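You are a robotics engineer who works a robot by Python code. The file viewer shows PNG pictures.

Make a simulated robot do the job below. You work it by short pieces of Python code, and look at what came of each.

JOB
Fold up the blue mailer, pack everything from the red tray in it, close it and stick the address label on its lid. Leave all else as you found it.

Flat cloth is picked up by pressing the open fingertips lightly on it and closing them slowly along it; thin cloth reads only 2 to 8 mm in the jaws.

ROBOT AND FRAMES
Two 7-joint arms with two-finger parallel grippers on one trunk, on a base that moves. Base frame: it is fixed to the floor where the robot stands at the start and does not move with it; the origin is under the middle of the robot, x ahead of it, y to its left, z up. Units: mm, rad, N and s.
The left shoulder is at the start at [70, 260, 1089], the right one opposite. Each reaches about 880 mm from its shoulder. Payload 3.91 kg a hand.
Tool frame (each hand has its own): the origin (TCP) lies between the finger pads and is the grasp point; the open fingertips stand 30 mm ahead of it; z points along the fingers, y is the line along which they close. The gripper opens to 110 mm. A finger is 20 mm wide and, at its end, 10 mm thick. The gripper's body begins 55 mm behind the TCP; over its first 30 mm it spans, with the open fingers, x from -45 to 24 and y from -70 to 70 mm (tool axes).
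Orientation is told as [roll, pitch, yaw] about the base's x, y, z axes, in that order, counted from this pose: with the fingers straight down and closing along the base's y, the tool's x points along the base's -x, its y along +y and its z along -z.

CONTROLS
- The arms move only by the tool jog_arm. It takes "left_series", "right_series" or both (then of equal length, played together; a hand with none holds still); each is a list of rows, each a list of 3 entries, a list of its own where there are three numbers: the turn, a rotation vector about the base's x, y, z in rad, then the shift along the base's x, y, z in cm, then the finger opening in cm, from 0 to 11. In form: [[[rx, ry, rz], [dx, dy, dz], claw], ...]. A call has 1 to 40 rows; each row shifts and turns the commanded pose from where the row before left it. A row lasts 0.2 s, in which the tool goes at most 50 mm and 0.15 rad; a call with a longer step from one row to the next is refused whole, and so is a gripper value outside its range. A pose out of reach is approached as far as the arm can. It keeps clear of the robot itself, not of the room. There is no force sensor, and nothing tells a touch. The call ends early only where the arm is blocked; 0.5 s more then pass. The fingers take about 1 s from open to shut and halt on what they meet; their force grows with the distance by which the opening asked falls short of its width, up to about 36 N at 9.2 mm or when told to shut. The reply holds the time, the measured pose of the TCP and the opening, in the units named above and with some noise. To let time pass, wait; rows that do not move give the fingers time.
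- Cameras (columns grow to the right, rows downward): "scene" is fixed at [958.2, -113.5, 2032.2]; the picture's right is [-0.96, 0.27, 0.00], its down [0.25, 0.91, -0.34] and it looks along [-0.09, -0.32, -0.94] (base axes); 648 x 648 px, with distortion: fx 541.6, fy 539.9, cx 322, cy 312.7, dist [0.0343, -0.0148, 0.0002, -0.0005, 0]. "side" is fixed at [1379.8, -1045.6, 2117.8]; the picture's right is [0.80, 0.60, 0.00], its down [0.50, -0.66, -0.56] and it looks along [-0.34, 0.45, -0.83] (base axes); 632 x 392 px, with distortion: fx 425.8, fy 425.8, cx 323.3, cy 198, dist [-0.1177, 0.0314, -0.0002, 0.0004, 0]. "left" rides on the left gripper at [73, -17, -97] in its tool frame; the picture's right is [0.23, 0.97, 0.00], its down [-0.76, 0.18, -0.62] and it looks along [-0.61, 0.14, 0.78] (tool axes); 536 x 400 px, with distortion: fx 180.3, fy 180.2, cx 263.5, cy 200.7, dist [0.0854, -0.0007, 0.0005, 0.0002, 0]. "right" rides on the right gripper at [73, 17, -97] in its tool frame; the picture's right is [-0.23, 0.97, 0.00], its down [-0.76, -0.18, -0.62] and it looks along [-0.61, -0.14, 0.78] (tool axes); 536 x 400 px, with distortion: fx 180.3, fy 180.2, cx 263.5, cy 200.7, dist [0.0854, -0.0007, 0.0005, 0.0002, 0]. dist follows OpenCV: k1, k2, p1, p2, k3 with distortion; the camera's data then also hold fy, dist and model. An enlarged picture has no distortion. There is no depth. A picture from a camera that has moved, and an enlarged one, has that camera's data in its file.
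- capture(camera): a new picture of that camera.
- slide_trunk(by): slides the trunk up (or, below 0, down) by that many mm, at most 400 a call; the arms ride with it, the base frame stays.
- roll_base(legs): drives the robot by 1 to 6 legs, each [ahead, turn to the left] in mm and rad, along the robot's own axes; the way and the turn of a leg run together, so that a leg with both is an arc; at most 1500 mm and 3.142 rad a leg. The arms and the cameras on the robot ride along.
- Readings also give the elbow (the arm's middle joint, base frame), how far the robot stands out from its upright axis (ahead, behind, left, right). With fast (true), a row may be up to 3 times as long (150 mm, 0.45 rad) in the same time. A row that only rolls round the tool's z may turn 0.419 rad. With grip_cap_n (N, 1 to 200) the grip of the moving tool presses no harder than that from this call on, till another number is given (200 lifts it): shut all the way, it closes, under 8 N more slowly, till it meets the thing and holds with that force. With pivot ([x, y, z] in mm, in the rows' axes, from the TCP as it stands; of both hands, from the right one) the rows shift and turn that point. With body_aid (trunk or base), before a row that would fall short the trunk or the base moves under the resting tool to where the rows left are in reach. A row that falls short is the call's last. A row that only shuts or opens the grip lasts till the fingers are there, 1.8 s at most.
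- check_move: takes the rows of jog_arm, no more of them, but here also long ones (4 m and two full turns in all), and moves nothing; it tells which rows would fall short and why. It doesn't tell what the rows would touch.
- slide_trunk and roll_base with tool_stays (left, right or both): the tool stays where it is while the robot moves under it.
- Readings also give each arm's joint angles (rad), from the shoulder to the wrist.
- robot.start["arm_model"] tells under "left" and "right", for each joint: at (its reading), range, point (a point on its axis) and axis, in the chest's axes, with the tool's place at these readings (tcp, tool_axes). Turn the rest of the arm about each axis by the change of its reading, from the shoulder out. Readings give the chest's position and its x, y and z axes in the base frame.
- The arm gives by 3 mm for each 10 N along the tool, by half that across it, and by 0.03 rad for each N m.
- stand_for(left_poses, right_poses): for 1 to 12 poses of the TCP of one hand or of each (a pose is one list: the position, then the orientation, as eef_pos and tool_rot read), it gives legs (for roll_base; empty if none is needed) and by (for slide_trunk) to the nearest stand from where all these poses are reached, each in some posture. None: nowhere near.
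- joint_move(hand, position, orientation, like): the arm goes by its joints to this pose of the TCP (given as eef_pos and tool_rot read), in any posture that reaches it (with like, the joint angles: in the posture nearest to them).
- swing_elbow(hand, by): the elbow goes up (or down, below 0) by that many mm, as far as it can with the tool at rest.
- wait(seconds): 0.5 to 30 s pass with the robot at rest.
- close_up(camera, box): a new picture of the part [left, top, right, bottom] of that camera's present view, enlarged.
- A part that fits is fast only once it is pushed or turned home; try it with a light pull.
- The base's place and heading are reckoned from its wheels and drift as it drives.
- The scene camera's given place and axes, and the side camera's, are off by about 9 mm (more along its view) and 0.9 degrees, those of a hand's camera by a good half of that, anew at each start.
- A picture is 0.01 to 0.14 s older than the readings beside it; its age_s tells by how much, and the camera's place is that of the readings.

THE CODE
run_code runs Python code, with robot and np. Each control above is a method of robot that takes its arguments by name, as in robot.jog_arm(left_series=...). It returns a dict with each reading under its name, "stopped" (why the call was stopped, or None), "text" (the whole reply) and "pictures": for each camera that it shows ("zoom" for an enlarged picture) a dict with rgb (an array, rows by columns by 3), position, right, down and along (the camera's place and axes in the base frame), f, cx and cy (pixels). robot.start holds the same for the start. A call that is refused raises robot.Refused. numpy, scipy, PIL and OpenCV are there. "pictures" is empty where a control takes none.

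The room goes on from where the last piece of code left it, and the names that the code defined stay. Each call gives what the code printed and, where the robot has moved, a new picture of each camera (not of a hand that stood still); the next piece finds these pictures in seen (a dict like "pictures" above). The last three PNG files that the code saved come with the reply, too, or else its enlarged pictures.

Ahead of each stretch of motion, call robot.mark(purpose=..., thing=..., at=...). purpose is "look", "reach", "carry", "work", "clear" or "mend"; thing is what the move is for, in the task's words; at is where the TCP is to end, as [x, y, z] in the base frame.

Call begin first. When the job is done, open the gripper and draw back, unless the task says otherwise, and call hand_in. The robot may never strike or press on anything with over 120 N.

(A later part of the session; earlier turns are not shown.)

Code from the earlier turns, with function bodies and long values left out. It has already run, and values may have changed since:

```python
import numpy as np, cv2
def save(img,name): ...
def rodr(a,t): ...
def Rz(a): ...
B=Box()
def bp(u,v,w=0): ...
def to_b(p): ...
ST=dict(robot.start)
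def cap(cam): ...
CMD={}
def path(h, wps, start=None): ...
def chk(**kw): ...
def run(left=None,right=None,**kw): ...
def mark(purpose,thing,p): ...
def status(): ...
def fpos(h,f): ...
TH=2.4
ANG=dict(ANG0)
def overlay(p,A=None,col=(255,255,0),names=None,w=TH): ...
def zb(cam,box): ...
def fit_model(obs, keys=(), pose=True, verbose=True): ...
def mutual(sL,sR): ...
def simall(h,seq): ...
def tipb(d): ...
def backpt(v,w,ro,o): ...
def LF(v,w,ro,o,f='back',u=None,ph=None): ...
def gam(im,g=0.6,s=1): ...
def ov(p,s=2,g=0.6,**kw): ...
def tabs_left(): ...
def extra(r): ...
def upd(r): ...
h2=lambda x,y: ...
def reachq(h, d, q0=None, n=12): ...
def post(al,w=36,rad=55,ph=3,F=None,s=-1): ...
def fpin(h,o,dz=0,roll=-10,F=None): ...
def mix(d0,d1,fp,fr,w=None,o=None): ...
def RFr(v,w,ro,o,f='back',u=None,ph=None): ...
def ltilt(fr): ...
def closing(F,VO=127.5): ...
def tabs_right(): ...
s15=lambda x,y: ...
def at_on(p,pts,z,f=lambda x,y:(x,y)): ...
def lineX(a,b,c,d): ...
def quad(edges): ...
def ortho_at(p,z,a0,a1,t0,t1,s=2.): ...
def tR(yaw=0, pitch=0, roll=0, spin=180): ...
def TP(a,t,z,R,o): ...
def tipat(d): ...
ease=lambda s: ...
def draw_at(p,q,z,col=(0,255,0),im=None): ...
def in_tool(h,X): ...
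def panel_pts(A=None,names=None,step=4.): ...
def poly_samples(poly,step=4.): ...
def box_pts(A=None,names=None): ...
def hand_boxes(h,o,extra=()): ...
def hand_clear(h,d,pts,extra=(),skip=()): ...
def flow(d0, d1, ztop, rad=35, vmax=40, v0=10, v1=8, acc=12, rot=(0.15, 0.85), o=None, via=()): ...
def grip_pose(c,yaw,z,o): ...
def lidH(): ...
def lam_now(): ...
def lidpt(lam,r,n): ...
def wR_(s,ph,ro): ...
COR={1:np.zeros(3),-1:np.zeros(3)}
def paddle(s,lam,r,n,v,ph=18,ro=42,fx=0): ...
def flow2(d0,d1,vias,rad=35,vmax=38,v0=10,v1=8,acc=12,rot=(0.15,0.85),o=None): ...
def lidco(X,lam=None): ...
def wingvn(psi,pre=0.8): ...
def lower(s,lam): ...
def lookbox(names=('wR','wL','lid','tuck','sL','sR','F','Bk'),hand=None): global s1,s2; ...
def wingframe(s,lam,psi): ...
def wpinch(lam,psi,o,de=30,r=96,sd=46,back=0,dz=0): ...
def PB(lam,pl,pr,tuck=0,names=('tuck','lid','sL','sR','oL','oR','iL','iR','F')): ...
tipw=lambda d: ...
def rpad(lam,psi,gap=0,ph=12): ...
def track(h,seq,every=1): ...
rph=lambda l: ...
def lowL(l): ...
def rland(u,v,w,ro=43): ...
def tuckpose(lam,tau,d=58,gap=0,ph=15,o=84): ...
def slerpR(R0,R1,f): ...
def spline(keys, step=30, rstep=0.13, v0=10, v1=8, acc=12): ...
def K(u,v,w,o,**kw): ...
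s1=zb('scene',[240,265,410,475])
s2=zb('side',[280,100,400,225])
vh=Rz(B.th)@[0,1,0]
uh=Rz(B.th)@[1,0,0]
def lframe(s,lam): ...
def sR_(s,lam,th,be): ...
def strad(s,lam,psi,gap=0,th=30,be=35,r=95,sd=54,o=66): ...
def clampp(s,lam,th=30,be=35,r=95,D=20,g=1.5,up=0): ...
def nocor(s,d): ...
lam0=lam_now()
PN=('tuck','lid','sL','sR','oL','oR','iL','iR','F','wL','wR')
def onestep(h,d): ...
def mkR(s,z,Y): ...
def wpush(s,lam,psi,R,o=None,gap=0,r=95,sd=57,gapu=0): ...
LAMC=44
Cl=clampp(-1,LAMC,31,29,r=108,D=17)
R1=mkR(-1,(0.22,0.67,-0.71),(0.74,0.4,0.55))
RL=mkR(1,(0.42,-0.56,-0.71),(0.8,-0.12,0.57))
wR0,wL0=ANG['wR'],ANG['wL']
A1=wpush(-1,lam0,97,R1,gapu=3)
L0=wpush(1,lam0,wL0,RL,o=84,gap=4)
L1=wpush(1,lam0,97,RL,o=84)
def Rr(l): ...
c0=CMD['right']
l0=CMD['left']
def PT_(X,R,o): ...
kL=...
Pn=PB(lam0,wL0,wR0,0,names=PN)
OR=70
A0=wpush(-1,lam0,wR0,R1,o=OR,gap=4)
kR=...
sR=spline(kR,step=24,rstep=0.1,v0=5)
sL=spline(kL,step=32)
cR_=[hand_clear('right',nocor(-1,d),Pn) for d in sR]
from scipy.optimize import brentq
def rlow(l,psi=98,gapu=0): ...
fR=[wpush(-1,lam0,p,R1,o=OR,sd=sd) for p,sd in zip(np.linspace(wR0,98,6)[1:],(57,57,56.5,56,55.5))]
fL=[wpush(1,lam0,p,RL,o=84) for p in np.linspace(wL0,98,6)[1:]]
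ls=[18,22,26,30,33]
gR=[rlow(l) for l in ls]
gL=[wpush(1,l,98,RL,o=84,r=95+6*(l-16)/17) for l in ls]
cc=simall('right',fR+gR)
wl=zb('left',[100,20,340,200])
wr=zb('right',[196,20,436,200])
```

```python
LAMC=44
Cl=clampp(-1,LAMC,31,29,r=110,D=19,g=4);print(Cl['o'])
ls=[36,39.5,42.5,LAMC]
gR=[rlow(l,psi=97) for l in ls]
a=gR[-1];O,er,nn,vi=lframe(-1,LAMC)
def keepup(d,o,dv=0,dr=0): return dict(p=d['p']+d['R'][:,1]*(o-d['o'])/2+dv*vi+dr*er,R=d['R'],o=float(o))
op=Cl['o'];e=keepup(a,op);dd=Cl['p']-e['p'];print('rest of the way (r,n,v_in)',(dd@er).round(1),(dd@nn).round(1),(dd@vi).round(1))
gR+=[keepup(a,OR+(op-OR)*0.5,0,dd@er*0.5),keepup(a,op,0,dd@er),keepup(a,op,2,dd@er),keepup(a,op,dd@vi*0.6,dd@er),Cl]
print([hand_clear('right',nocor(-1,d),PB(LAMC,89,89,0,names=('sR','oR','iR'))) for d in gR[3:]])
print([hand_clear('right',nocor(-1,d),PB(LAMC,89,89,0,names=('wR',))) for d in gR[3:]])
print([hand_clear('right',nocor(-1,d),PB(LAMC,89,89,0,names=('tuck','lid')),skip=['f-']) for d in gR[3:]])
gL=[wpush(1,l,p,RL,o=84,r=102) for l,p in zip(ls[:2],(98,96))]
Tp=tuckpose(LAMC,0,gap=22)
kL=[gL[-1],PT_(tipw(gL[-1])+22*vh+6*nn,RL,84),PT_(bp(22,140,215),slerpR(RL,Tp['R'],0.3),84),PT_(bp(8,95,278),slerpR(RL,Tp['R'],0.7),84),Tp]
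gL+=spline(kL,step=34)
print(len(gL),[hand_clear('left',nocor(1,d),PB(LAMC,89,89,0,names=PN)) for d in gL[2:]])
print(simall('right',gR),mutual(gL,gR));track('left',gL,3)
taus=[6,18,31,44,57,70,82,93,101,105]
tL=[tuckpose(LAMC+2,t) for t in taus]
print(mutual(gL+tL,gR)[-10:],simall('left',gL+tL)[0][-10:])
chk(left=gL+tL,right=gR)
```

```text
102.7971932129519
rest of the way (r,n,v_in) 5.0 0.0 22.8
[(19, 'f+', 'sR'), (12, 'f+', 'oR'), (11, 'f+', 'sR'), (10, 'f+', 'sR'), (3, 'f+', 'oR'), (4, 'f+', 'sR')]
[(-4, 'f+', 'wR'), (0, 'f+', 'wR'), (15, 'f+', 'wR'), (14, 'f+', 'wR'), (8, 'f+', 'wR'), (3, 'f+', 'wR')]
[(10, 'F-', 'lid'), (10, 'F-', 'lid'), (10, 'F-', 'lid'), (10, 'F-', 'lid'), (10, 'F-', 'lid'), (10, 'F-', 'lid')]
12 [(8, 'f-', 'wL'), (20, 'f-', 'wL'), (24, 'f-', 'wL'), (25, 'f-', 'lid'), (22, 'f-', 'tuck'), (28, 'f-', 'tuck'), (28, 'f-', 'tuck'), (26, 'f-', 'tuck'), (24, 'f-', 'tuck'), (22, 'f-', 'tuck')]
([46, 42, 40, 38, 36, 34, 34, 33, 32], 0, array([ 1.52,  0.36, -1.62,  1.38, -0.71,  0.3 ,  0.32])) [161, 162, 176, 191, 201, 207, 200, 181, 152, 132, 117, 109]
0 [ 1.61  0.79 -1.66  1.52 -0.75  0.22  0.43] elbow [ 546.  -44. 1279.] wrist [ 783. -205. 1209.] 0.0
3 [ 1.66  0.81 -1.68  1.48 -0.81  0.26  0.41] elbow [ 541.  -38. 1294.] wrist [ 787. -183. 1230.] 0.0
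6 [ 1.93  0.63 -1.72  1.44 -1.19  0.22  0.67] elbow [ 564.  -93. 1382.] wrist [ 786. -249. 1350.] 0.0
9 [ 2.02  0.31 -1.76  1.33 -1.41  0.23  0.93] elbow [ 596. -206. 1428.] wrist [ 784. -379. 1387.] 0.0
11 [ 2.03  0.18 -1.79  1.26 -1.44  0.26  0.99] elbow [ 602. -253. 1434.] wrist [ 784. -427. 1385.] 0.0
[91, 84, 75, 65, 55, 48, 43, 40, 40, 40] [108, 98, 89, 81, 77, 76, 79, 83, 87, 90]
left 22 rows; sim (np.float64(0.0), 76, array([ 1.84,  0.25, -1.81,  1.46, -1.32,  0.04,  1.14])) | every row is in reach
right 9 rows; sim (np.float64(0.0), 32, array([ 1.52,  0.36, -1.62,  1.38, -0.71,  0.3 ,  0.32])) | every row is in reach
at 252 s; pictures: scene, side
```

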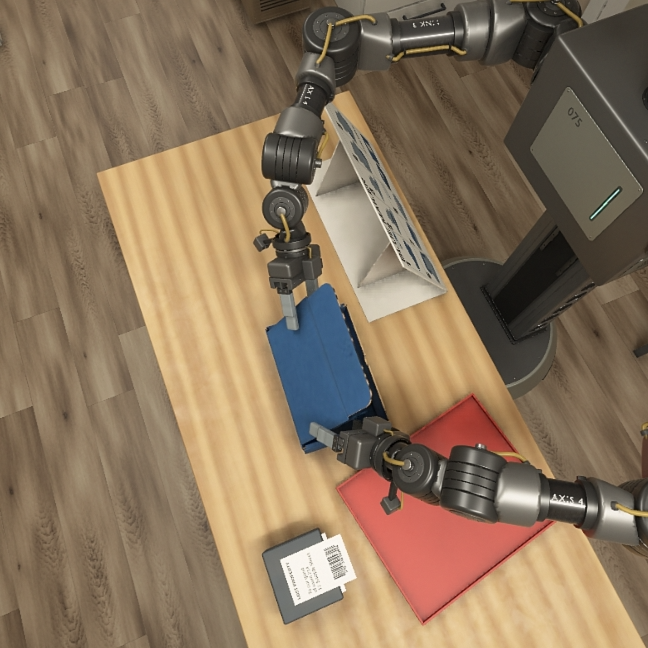

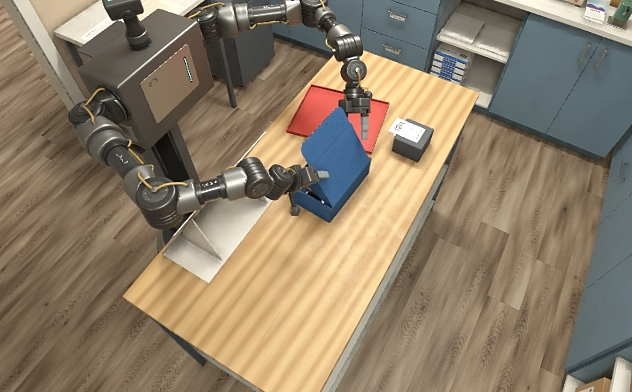

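```python
gR[-1]=dict(Cl,p=Cl['p']+2*vi)
mark('reach','tuck flap of the blue mailer',Tp['p'])
r=run(left=gL,right=gR);status()
ANG.update(lid=LAMC+90-ANG['Bk'],wL=89,wR=89,tuck=0);lookbox()
wl=cap('left');wr=zb('right',[170,60,410,240]);save(np.hstack([gam(overlay(wl,w=0,names=['tuck','lid']),.8),gam(wr['rgb'],.7)]),'c.png')
```

```text
left tip(box) [  1.5   9.9 273.3] meas-cmd [-0.2  1.1  1.1] [ 0.001 -0.002  0.004] open 84.2 q [ 2.15  0.16 -2.02  1.33 -1.23  0.4   1.09] card 138
right tip(box) [-13.7 -78.  131. ] meas-cmd [-1.2 -0.5  1. ] [ 0.006  0.005 -0.003] open 102.6 q [ 1.51  0.36 -1.61  1.38 -0.71  0.3   0.32] card 29
t 255.1 chest [273.8, -523.7, 1269.1]
Traceback (most recent call last):
  File "code170", line 5, in <module>
    wl=cap('left');wr=zb('right',[170,60,410,240]);save(np.hstack([gam(overlay(wl,w=0,names=['tuck','lid']),.8),gam(wr['rgb'],.7)]),'c.png')
                                                        ~~~~~~~~~^^^^^^^^^^^^^^^^^^^^^^^^^^^^^^^^^^^^^^^^^^^^^^^^^^^^^^^^^^^^^^^^^^
ValueError: all the input array dimensions except for the concatenation axis must match exactly, but along dimension 0, the array at index 0 has size 400 and the array at index 1 has size 396
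at 255 s; pictures: scene, right, left, side, a.png, b.png
```

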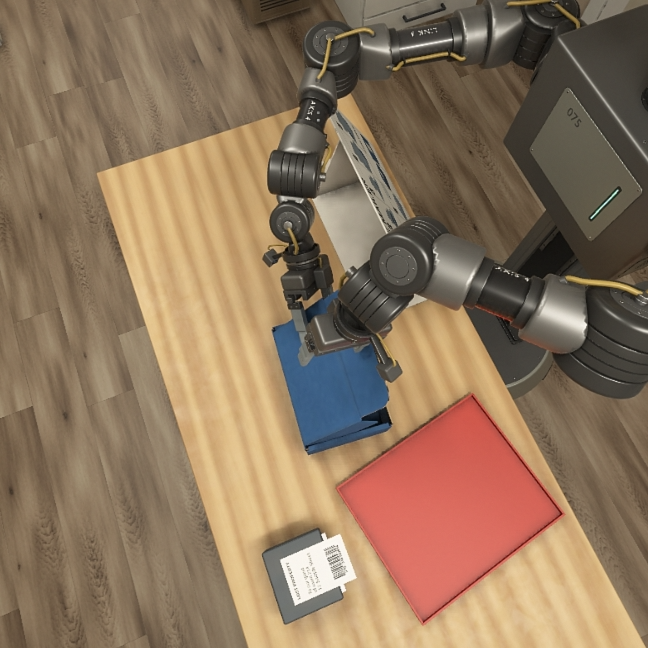

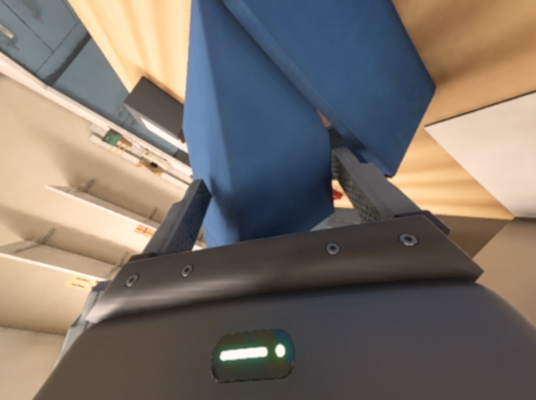

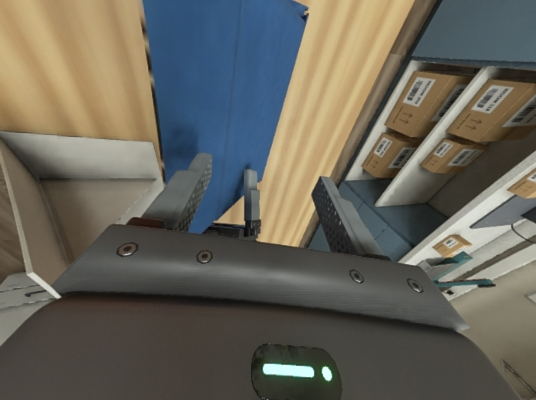

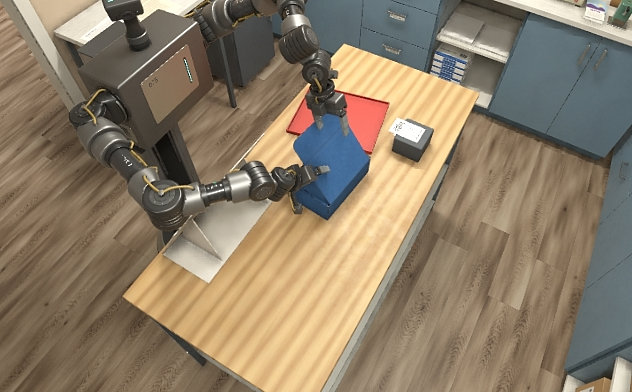

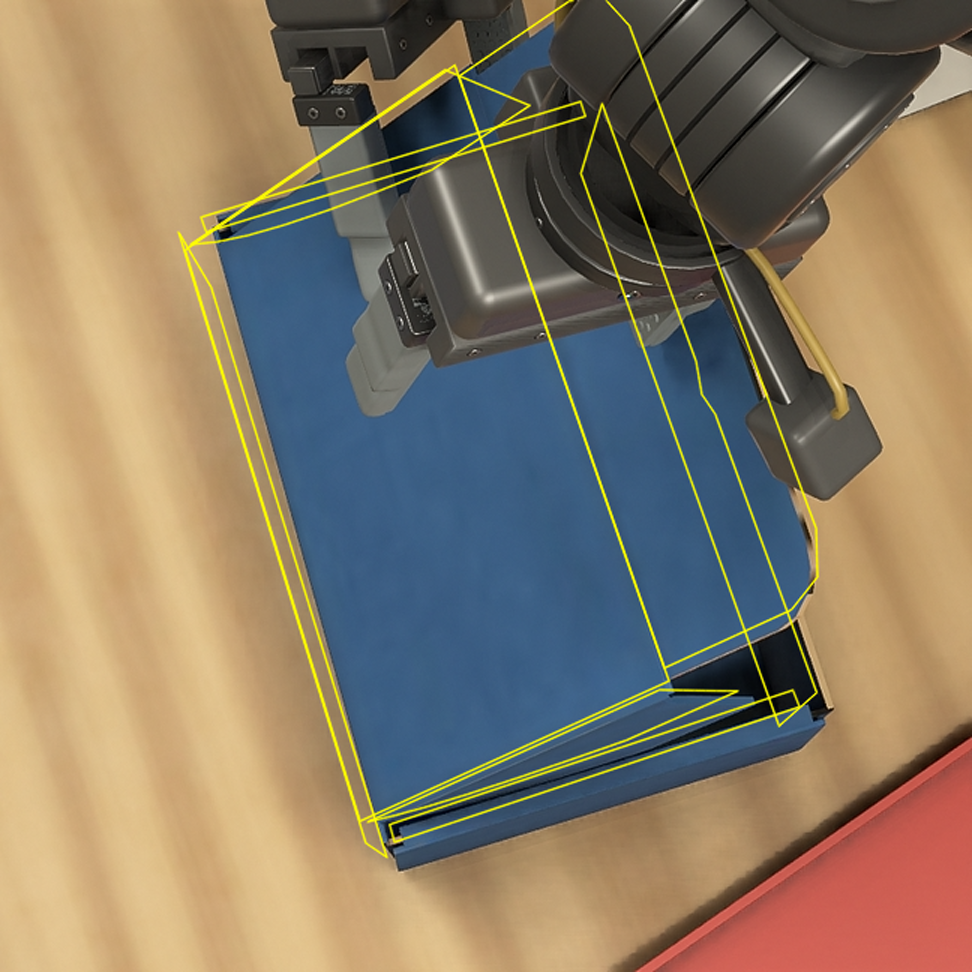

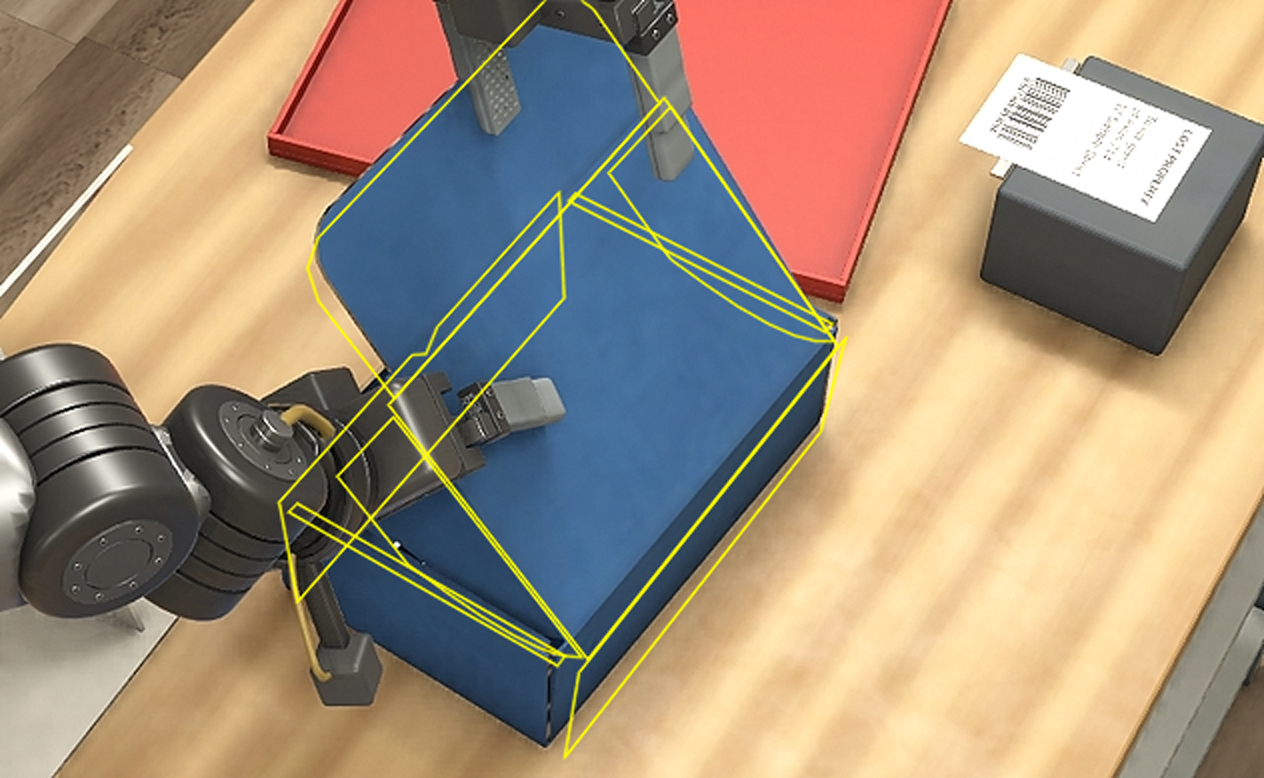

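```python
save(cv2.resize(s1['rgb'],None,fx=1.5,fy=1.5,interpolation=cv2.INTER_CUBIC),'a.png')
wr=zb('right',[260,90,410,240]);save(cv2.resize(gam(wr['rgb'],.7),None,fx=2,fy=2,interpolation=cv2.INTER_CUBIC),'c.png')
wl=zb('left',[130,0,330,240]);save(cv2.resize(gam(wl['rgb'],.7),None,fx=2,fy=2,interpolation=cv2.INTER_CUBIC),'b.png')
```

```text
at 255 s; pictures: a.png, c.png, b.png
```

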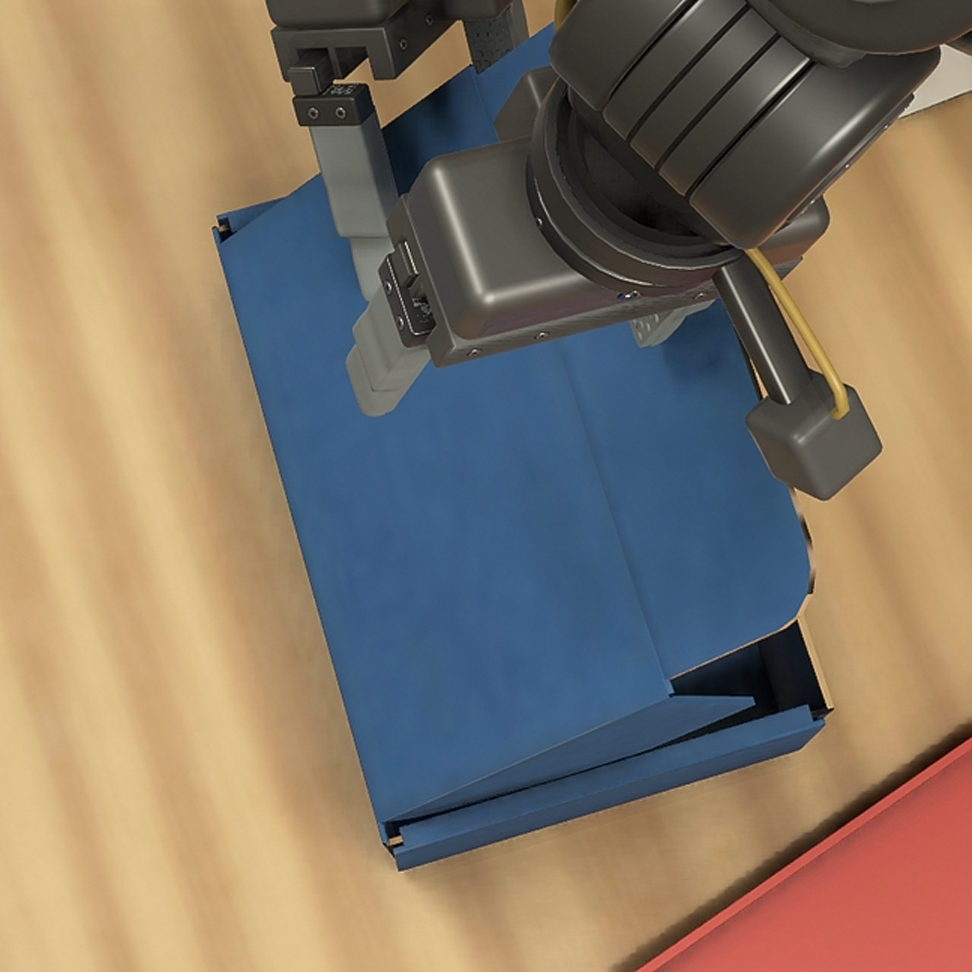

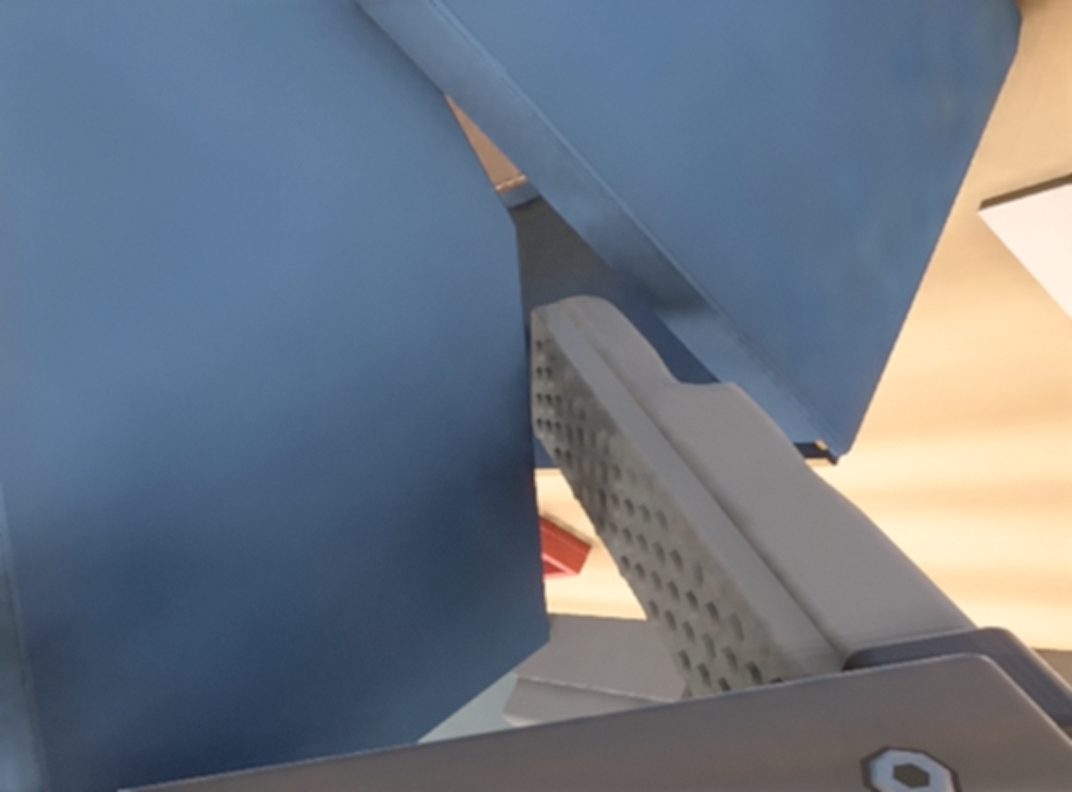

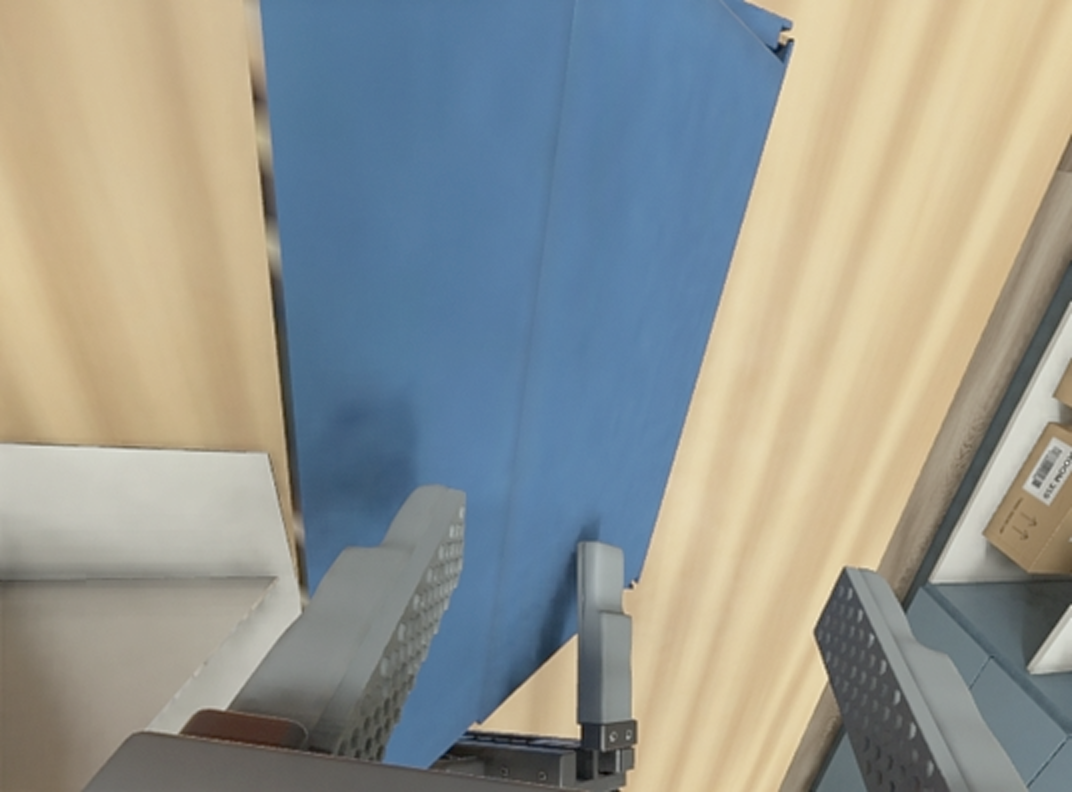

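```python
obs=[(s1,'oL',82.6,126,0,s15(399,871)),(s1,'oL',-82.6,126,0,s15(799,748)),(s1,'oR',82.6,-208.5,0,s15(217,216)),(s1,'oL',-82.6,208.5,0,s15(824,719)),(s1,'F',-164,122.5,0,s15(833,708)),(s1,'lid',323,-114.5,0,s15(473,66)),(s1,'lid',323,114.5,0,s15(670,693)),(s1,'wL',291,188,TH/2,s15(754,700)),
 (s2,'oR',82.6,-126,0,h2(545,747)),(s2,'Bk',81,122.5,0,h2(822,422)),
 (wr,'wR',291,-188,0,h2(549,638)),(wr,'wR',234,-188,0,h2(516,222)),(wr,'oR',-82.6,-208.5,0,h2(842,456))]
fit_model(obs,['lid','wL','wR']);vh=Rz(B.th)@[0,1,0];uh=Rz(B.th)@[1,0,0];lam1=lam_now();print(lam1)
o=ST['right_opening']
for f in [(-9,o/2,30),(9,o/2,30),(-9,o/2+9,30),(9,o/2+9,30),(-9,-o/2,30),(9,-o/2,30)]:
    X=fpos('right',f);print(f,lidco(X),to_b(X).round(1))
save(cv2.resize(overlay(s1,w=0,names=('wR','wL','lid','tuck','sL','sR','F','Bk')),None,fx=1.5,fy=1.5,interpolation=cv2.INTER_CUBIC),'a.png')
save(cv2.resize(gam(overlay(wr,w=0,names=('wR','sR','oR','F')),.7),None,fx=2,fy=2,interpolation=cv2.INTER_CUBIC),'c.png')
save(cv2.resize(gam(overlay(wl,w=0,names=('tuck','lid')),.7),None,fx=2,fy=2,interpolation=cv2.INTER_CUBIC),'b.png')
```

```text
box [ 831.1 -433.7  900.2] 2.34 {'lid': 44.9, 'wL': 88.8, 'wR': 88.1} res [0.7 1.  1.6 1.9 0.6 1.6 1.5 1.5 0.6 3.5 1.2 2.6 2.3]
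40.3794282071095
(-9, 51.3, 30) [  99.    85.3 -106.9] [ -41.6 -106.9  104.6]
(9, 51.3, 30) [  83.4   79.8 -114. ] [ -27.3 -114.    96.3]
(-9, 60.3, 30) [  98.5   92.9 -111.7] [ -47.  -111.7   99.3]
(9, 60.3, 30) [  82.8   87.4 -118.7] [ -32.7 -118.7   90.9]
(-9, -51.3, 30) [105.3  -1.7 -52.8] [ 20.6 -52.8 165.8]
(9, -51.3, 30) [ 89.7  -7.2 -59.9] [ 34.9 -59.9 157.4]
at 255 s; pictures: a.png, c.png, b.png
```

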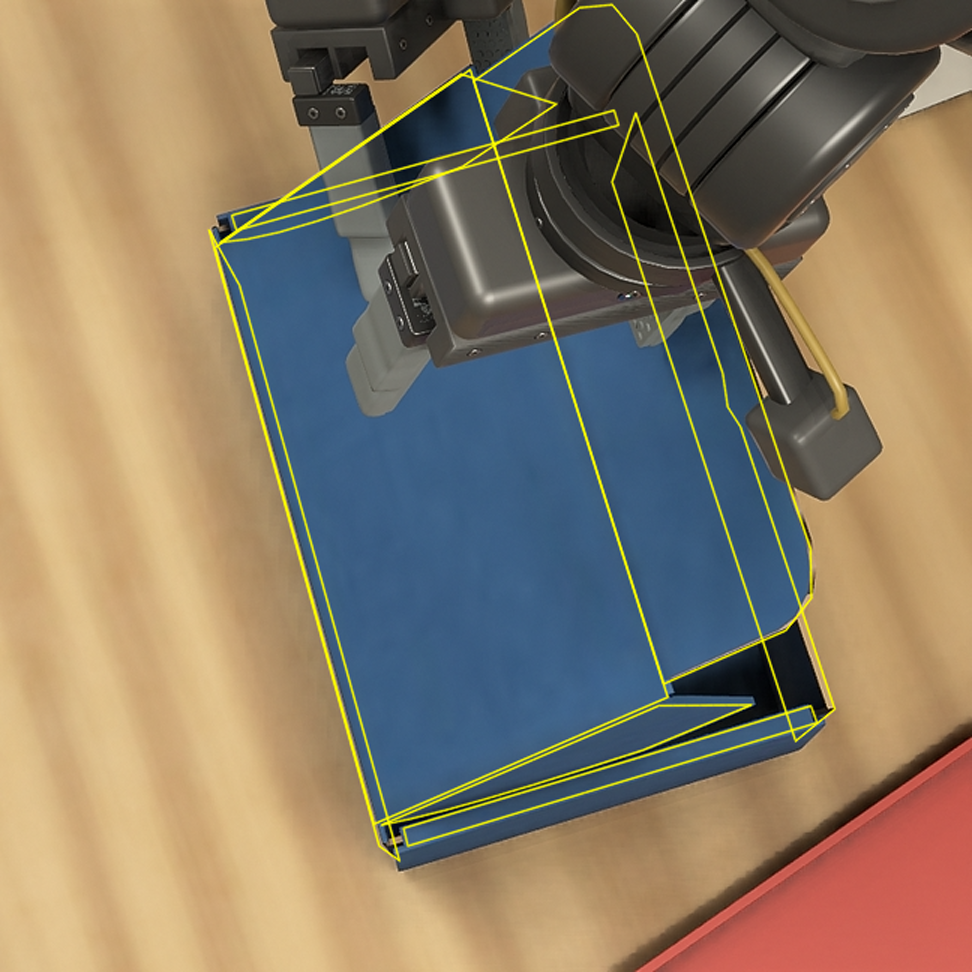

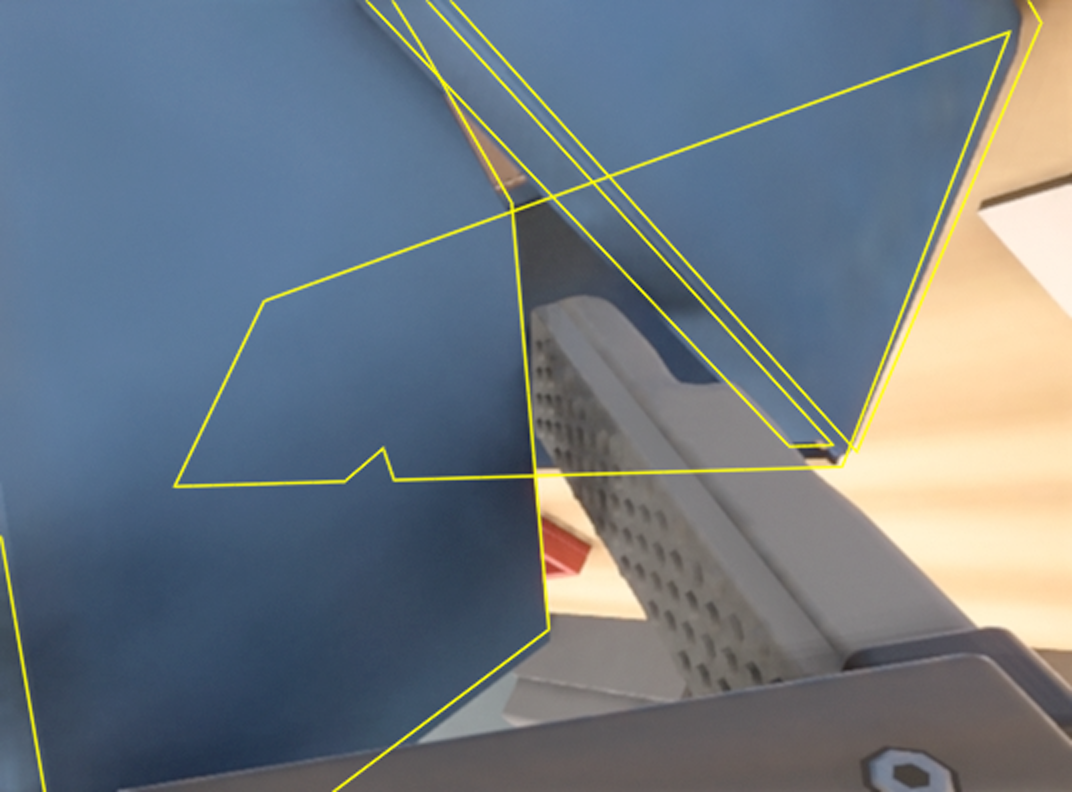

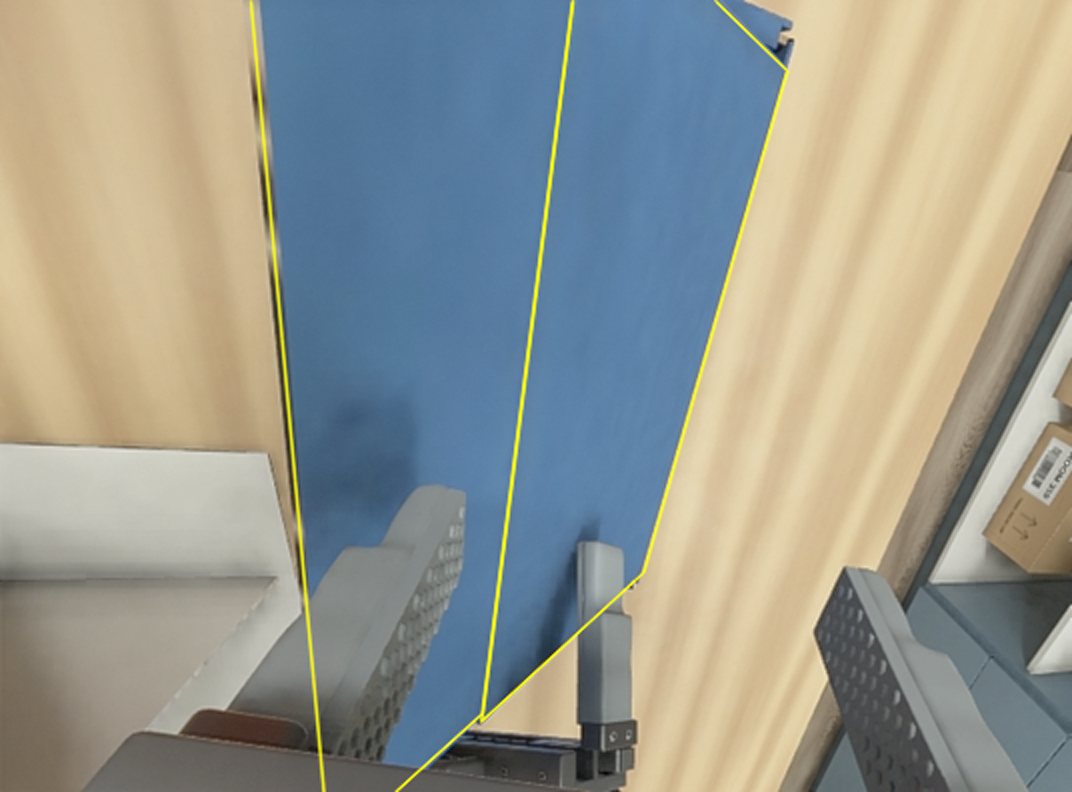

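```python
cR0=dict(CMD['right']);oo=cR0['o'];U0=cR0['p']+cR0['R']@[-9,-oo/2,30]
Um=fpos('right',(-9,-oo/2,30));rc,nc,vc=lidco(Um,lam1)
def rarc(l,dth=1.7):
    u,w=lidpt(l,rc,nc);dU=bp(u,vc,w)-Um;O,er,nn,vi=lframe(-1,l)
    best=None
    for sg in (1,-1):
        M=rodr(er,np.radians(sg*dth));R=M@cR0['R']
        if best is None or (-R[:,1])@vi>best[0]: best=((-R[:,1])@vi,R)
    R=best[1];return dict(p=U0+dU-R@np.array([-9,-oo/2,30]),R=R,o=oo)
LAM2=48.5
sR=[rarc(43,0.7),rarc(46,1.7),rarc(LAM2,1.7)]
dm=Um-U0
print([to_b(d['p']+dm+d['R']@[9,oo/2+9,30]).round(1) for d in sR],lidco(sR[-1]['p']+dm+sR[-1]['R']@[-9,oo/2,30],LAM2),simall('right',sR))
Tq=tuckpose(LAM2,0,gap=5);print(tipb(CMD['left']),tipb(Tq))
sL=path('left',[(Tq['p'],Tq['R'],84,12,4)])
print(len(sL),[hand_clear('left',nocor(1,d),PB(l,89,89,0,names=PN)) for l,d in zip((43,46,LAM2,LAM2,LAM2),sL)],mutual(sL,sR))
mark('work','blue mailer lid',sR[-1]['p'])
r=run(left=sL,right=sR);status()
ANG.update(lid=LAM2+90-ANG['Bk']);lookbox()
wr=zb('right',[260,90,410,240]);save(cv2.resize(gam(wr['rgb'],.7),None,fx=2,fy=2,interpolation=cv2.INTER_CUBIC),'c.png')
for f in [(-9,oo/2,30),(9,oo/2+9,30),(-9,-oo/2,30)]:
    X=fpos('right',f);print(f,lidco(X),to_b(X).round(1))
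```

```text
[array([ -35.3, -120.5,   88.4]), array([ -38.4, -122.1,   85.5]), array([ -41.7, -122.1,   82.2])] [ 111.    83.4 -110.1] ([30, 30, 28], 0, array([ 1.51,  0.35, -1.62,  1.4 , -0.72,  0.29,  0.32]))
[  9.4   3.8 272.2] [-23.4   8.8 248.6]
4 [(14, 'f-', 'tuck'), (15, 'f-', 'tuck'), (15, 'f-', 'tuck'), (5, 'f-', 'tuck')] [107, 105, 104, 100]
left tip(box) [-24.1  11.6 249.3] meas-cmd [-0.9  2.9  0.6] [-0.006 -0.004  0.   ] open 84.1 q [ 2.13  0.26 -1.97  1.55 -1.22  0.3   1.18] card 113
right tip(box) [-11.3 -85.  124.4] meas-cmd [ 1.  -0.7  4.1] [ 0.001 -0.001  0.   ] open 101.7 q [ 1.52  0.35 -1.62  1.4  -0.73  0.29  0.32] card 30
t 256.3 chest [273.5, -523.3, 1269.2]
(-9, 51.39859660647595, 30) [ 111.4   80.  -110.2] [ -48.8 -110.2   98.3]
(9, 60.39859660647595, 30) [  95.6   83.8 -122.2] [ -39.6 -122.2   85.1]
(-9, -51.39859660647595, 30) [105.8  -5.2 -52.9] [ 11.7 -52.9 158.4]
at 256 s; pictures: scene, right, left, side, a.png, b.png, c.png
```

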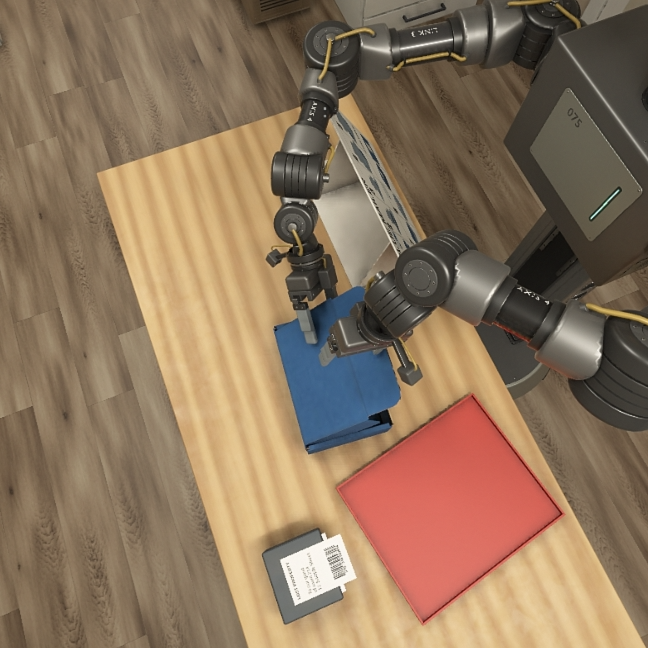

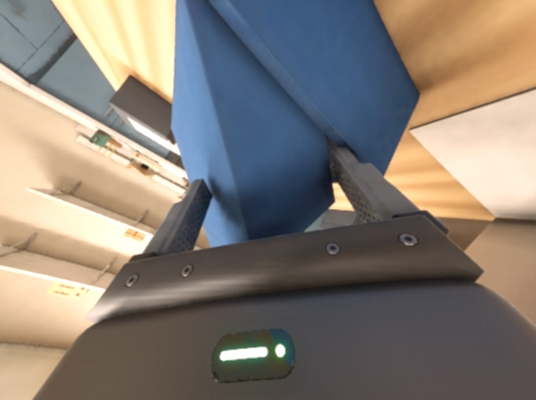

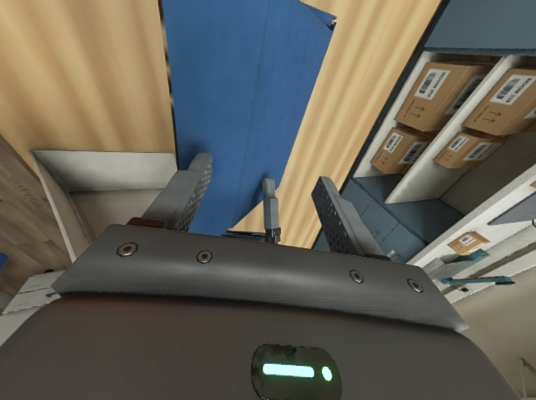

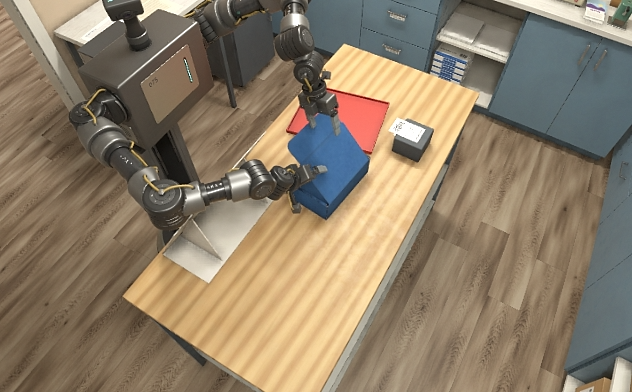

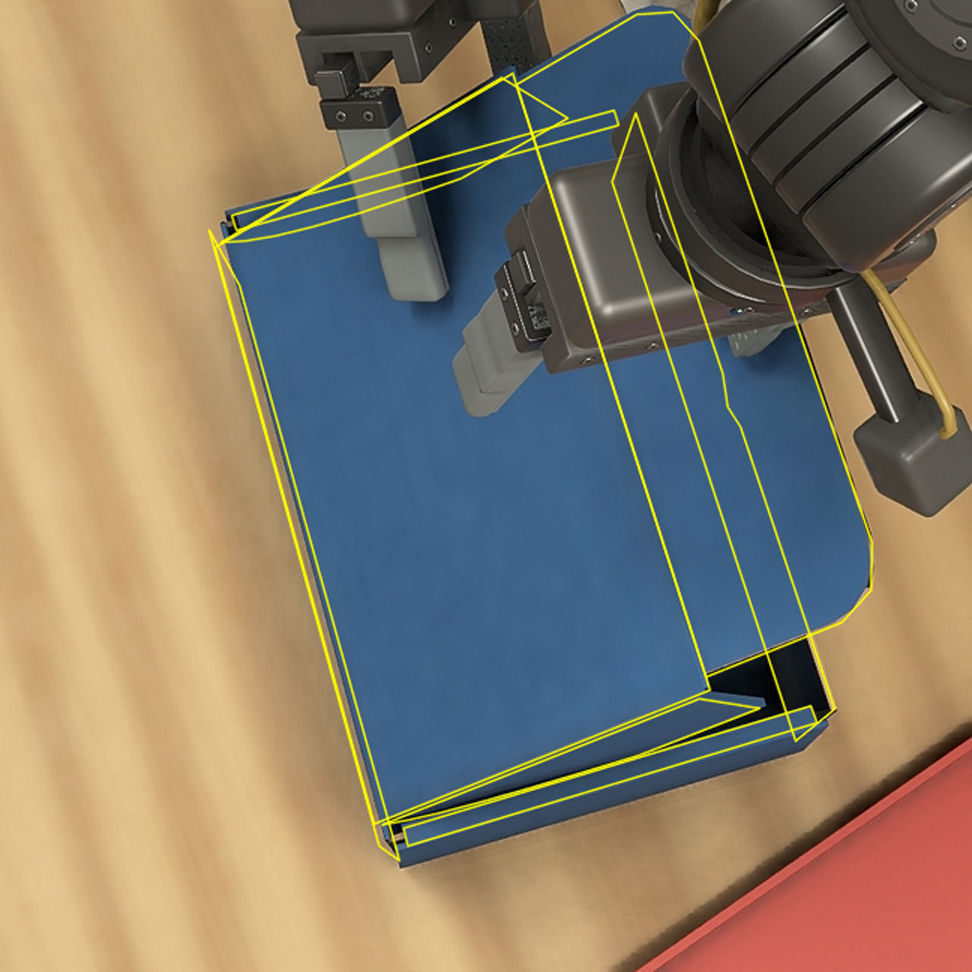

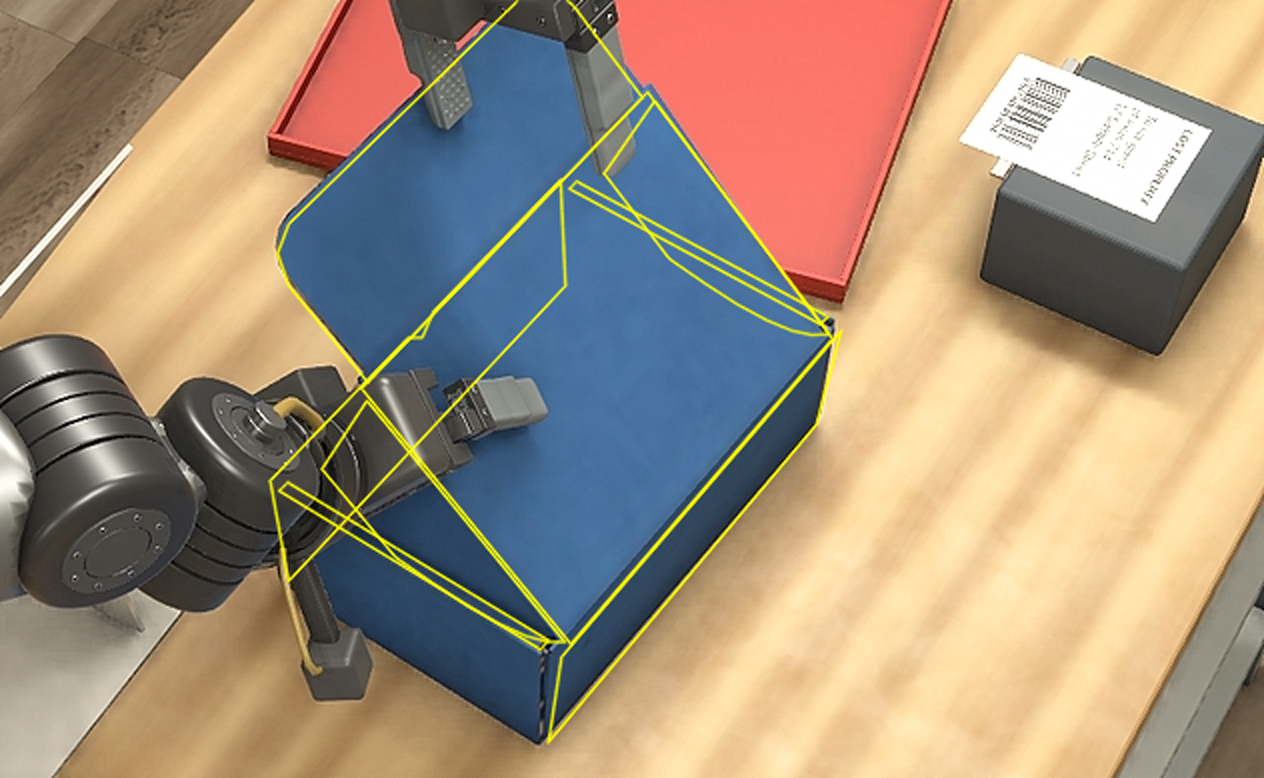

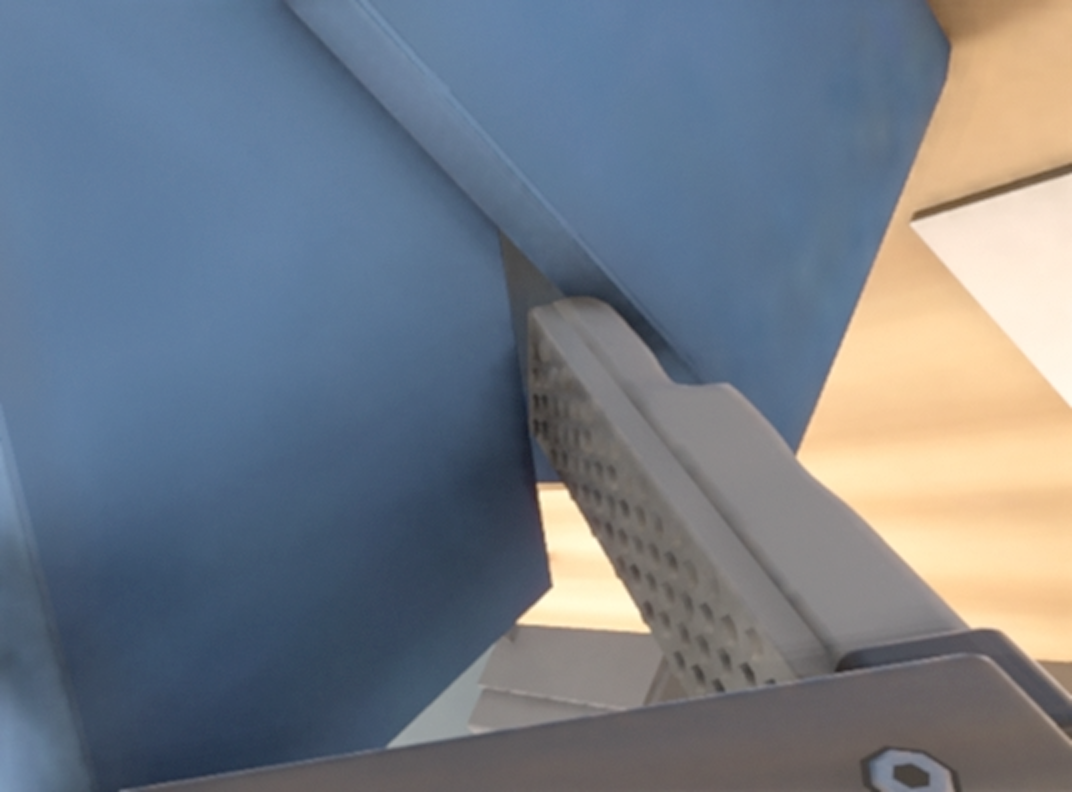

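```python
obs=[(s1,'oL',82.6,126,0,s15(402,868)),(s1,'oR',82.6,-208.5,0,s15(224,212)),(s1,'oL',-82.6,208.5,0,s15(828,720)),(s1,'lid',323,-114.5,0,s15(512,70)),(s1,'lid',323,114.5,0,s15(708,688)),
 (s2,'oR',82.6,-126,0,h2(539,745)),(s2,'lid',323,114.5,0,h2(649,85))]
fit_model(obs,['lid']);vh=Rz(B.th)@[0,1,0];uh=Rz(B.th)@[1,0,0];lam1=lam_now();print(lam1)
LT=lam1+2
taus=[2,9,20,33,46,58]
tL=[tuckpose(LT,t) for t in taus]
print([tipb(d) for d in tL],mutual(tL,[]))
mark('work','tuck flap of the blue mailer',tuckpose(LT,105)['p'])
r=run(left=tL);status()
ANG.update(lid=LT+90-ANG['Bk'],tuck=58);lookbox()
wl=zb('left',[110,0,350,240]);save(cv2.resize(gam(overlay(wl,w=0,names=('tuck','lid')),.7),None,fx=2,fy=2,interpolation=cv2.INTER_CUBIC),'c.png')
```

```text
box [ 829.3 -433.9  900.2] 2.14 {'lid': 51.6} res [0.6 0.8 1.1 0.3 0.5 0.6 2. ]
47.13165540102665
[array([-30.1,   8.8, 241.6]), array([-35.6,   8.8, 235.8]), array([-42.5,   8.8, 225.3]), array([-47.6,   8.8, 211. ]), array([-49. ,   8.8, 195.7]), array([-46.7,   8.8, 182.1])] [95, 91, 85, 76, 66, 58]
left tip(box) [-46.8   9.6 185.2] meas-cmd [-0.1  0.9  3.1] [-0.007 -0.001  0.004] open 83.6 q [ 2.04  0.3  -1.98  1.72 -1.16  0.15  1.3 ] card 78
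right tip(box) [ -9.8 -85.4 123.4] meas-cmd [ 0.6 -1.4  3.2] [-0.001  0.001 -0.   ] open 102.0 q [ 1.52  0.35 -1.62  1.4  -0.73  0.29  0.32] card 30
t 257.9 chest [273.6, -523.6, 1269.1]
at 258 s; pictures: scene, left, side, a.png, b.png, c.png
```

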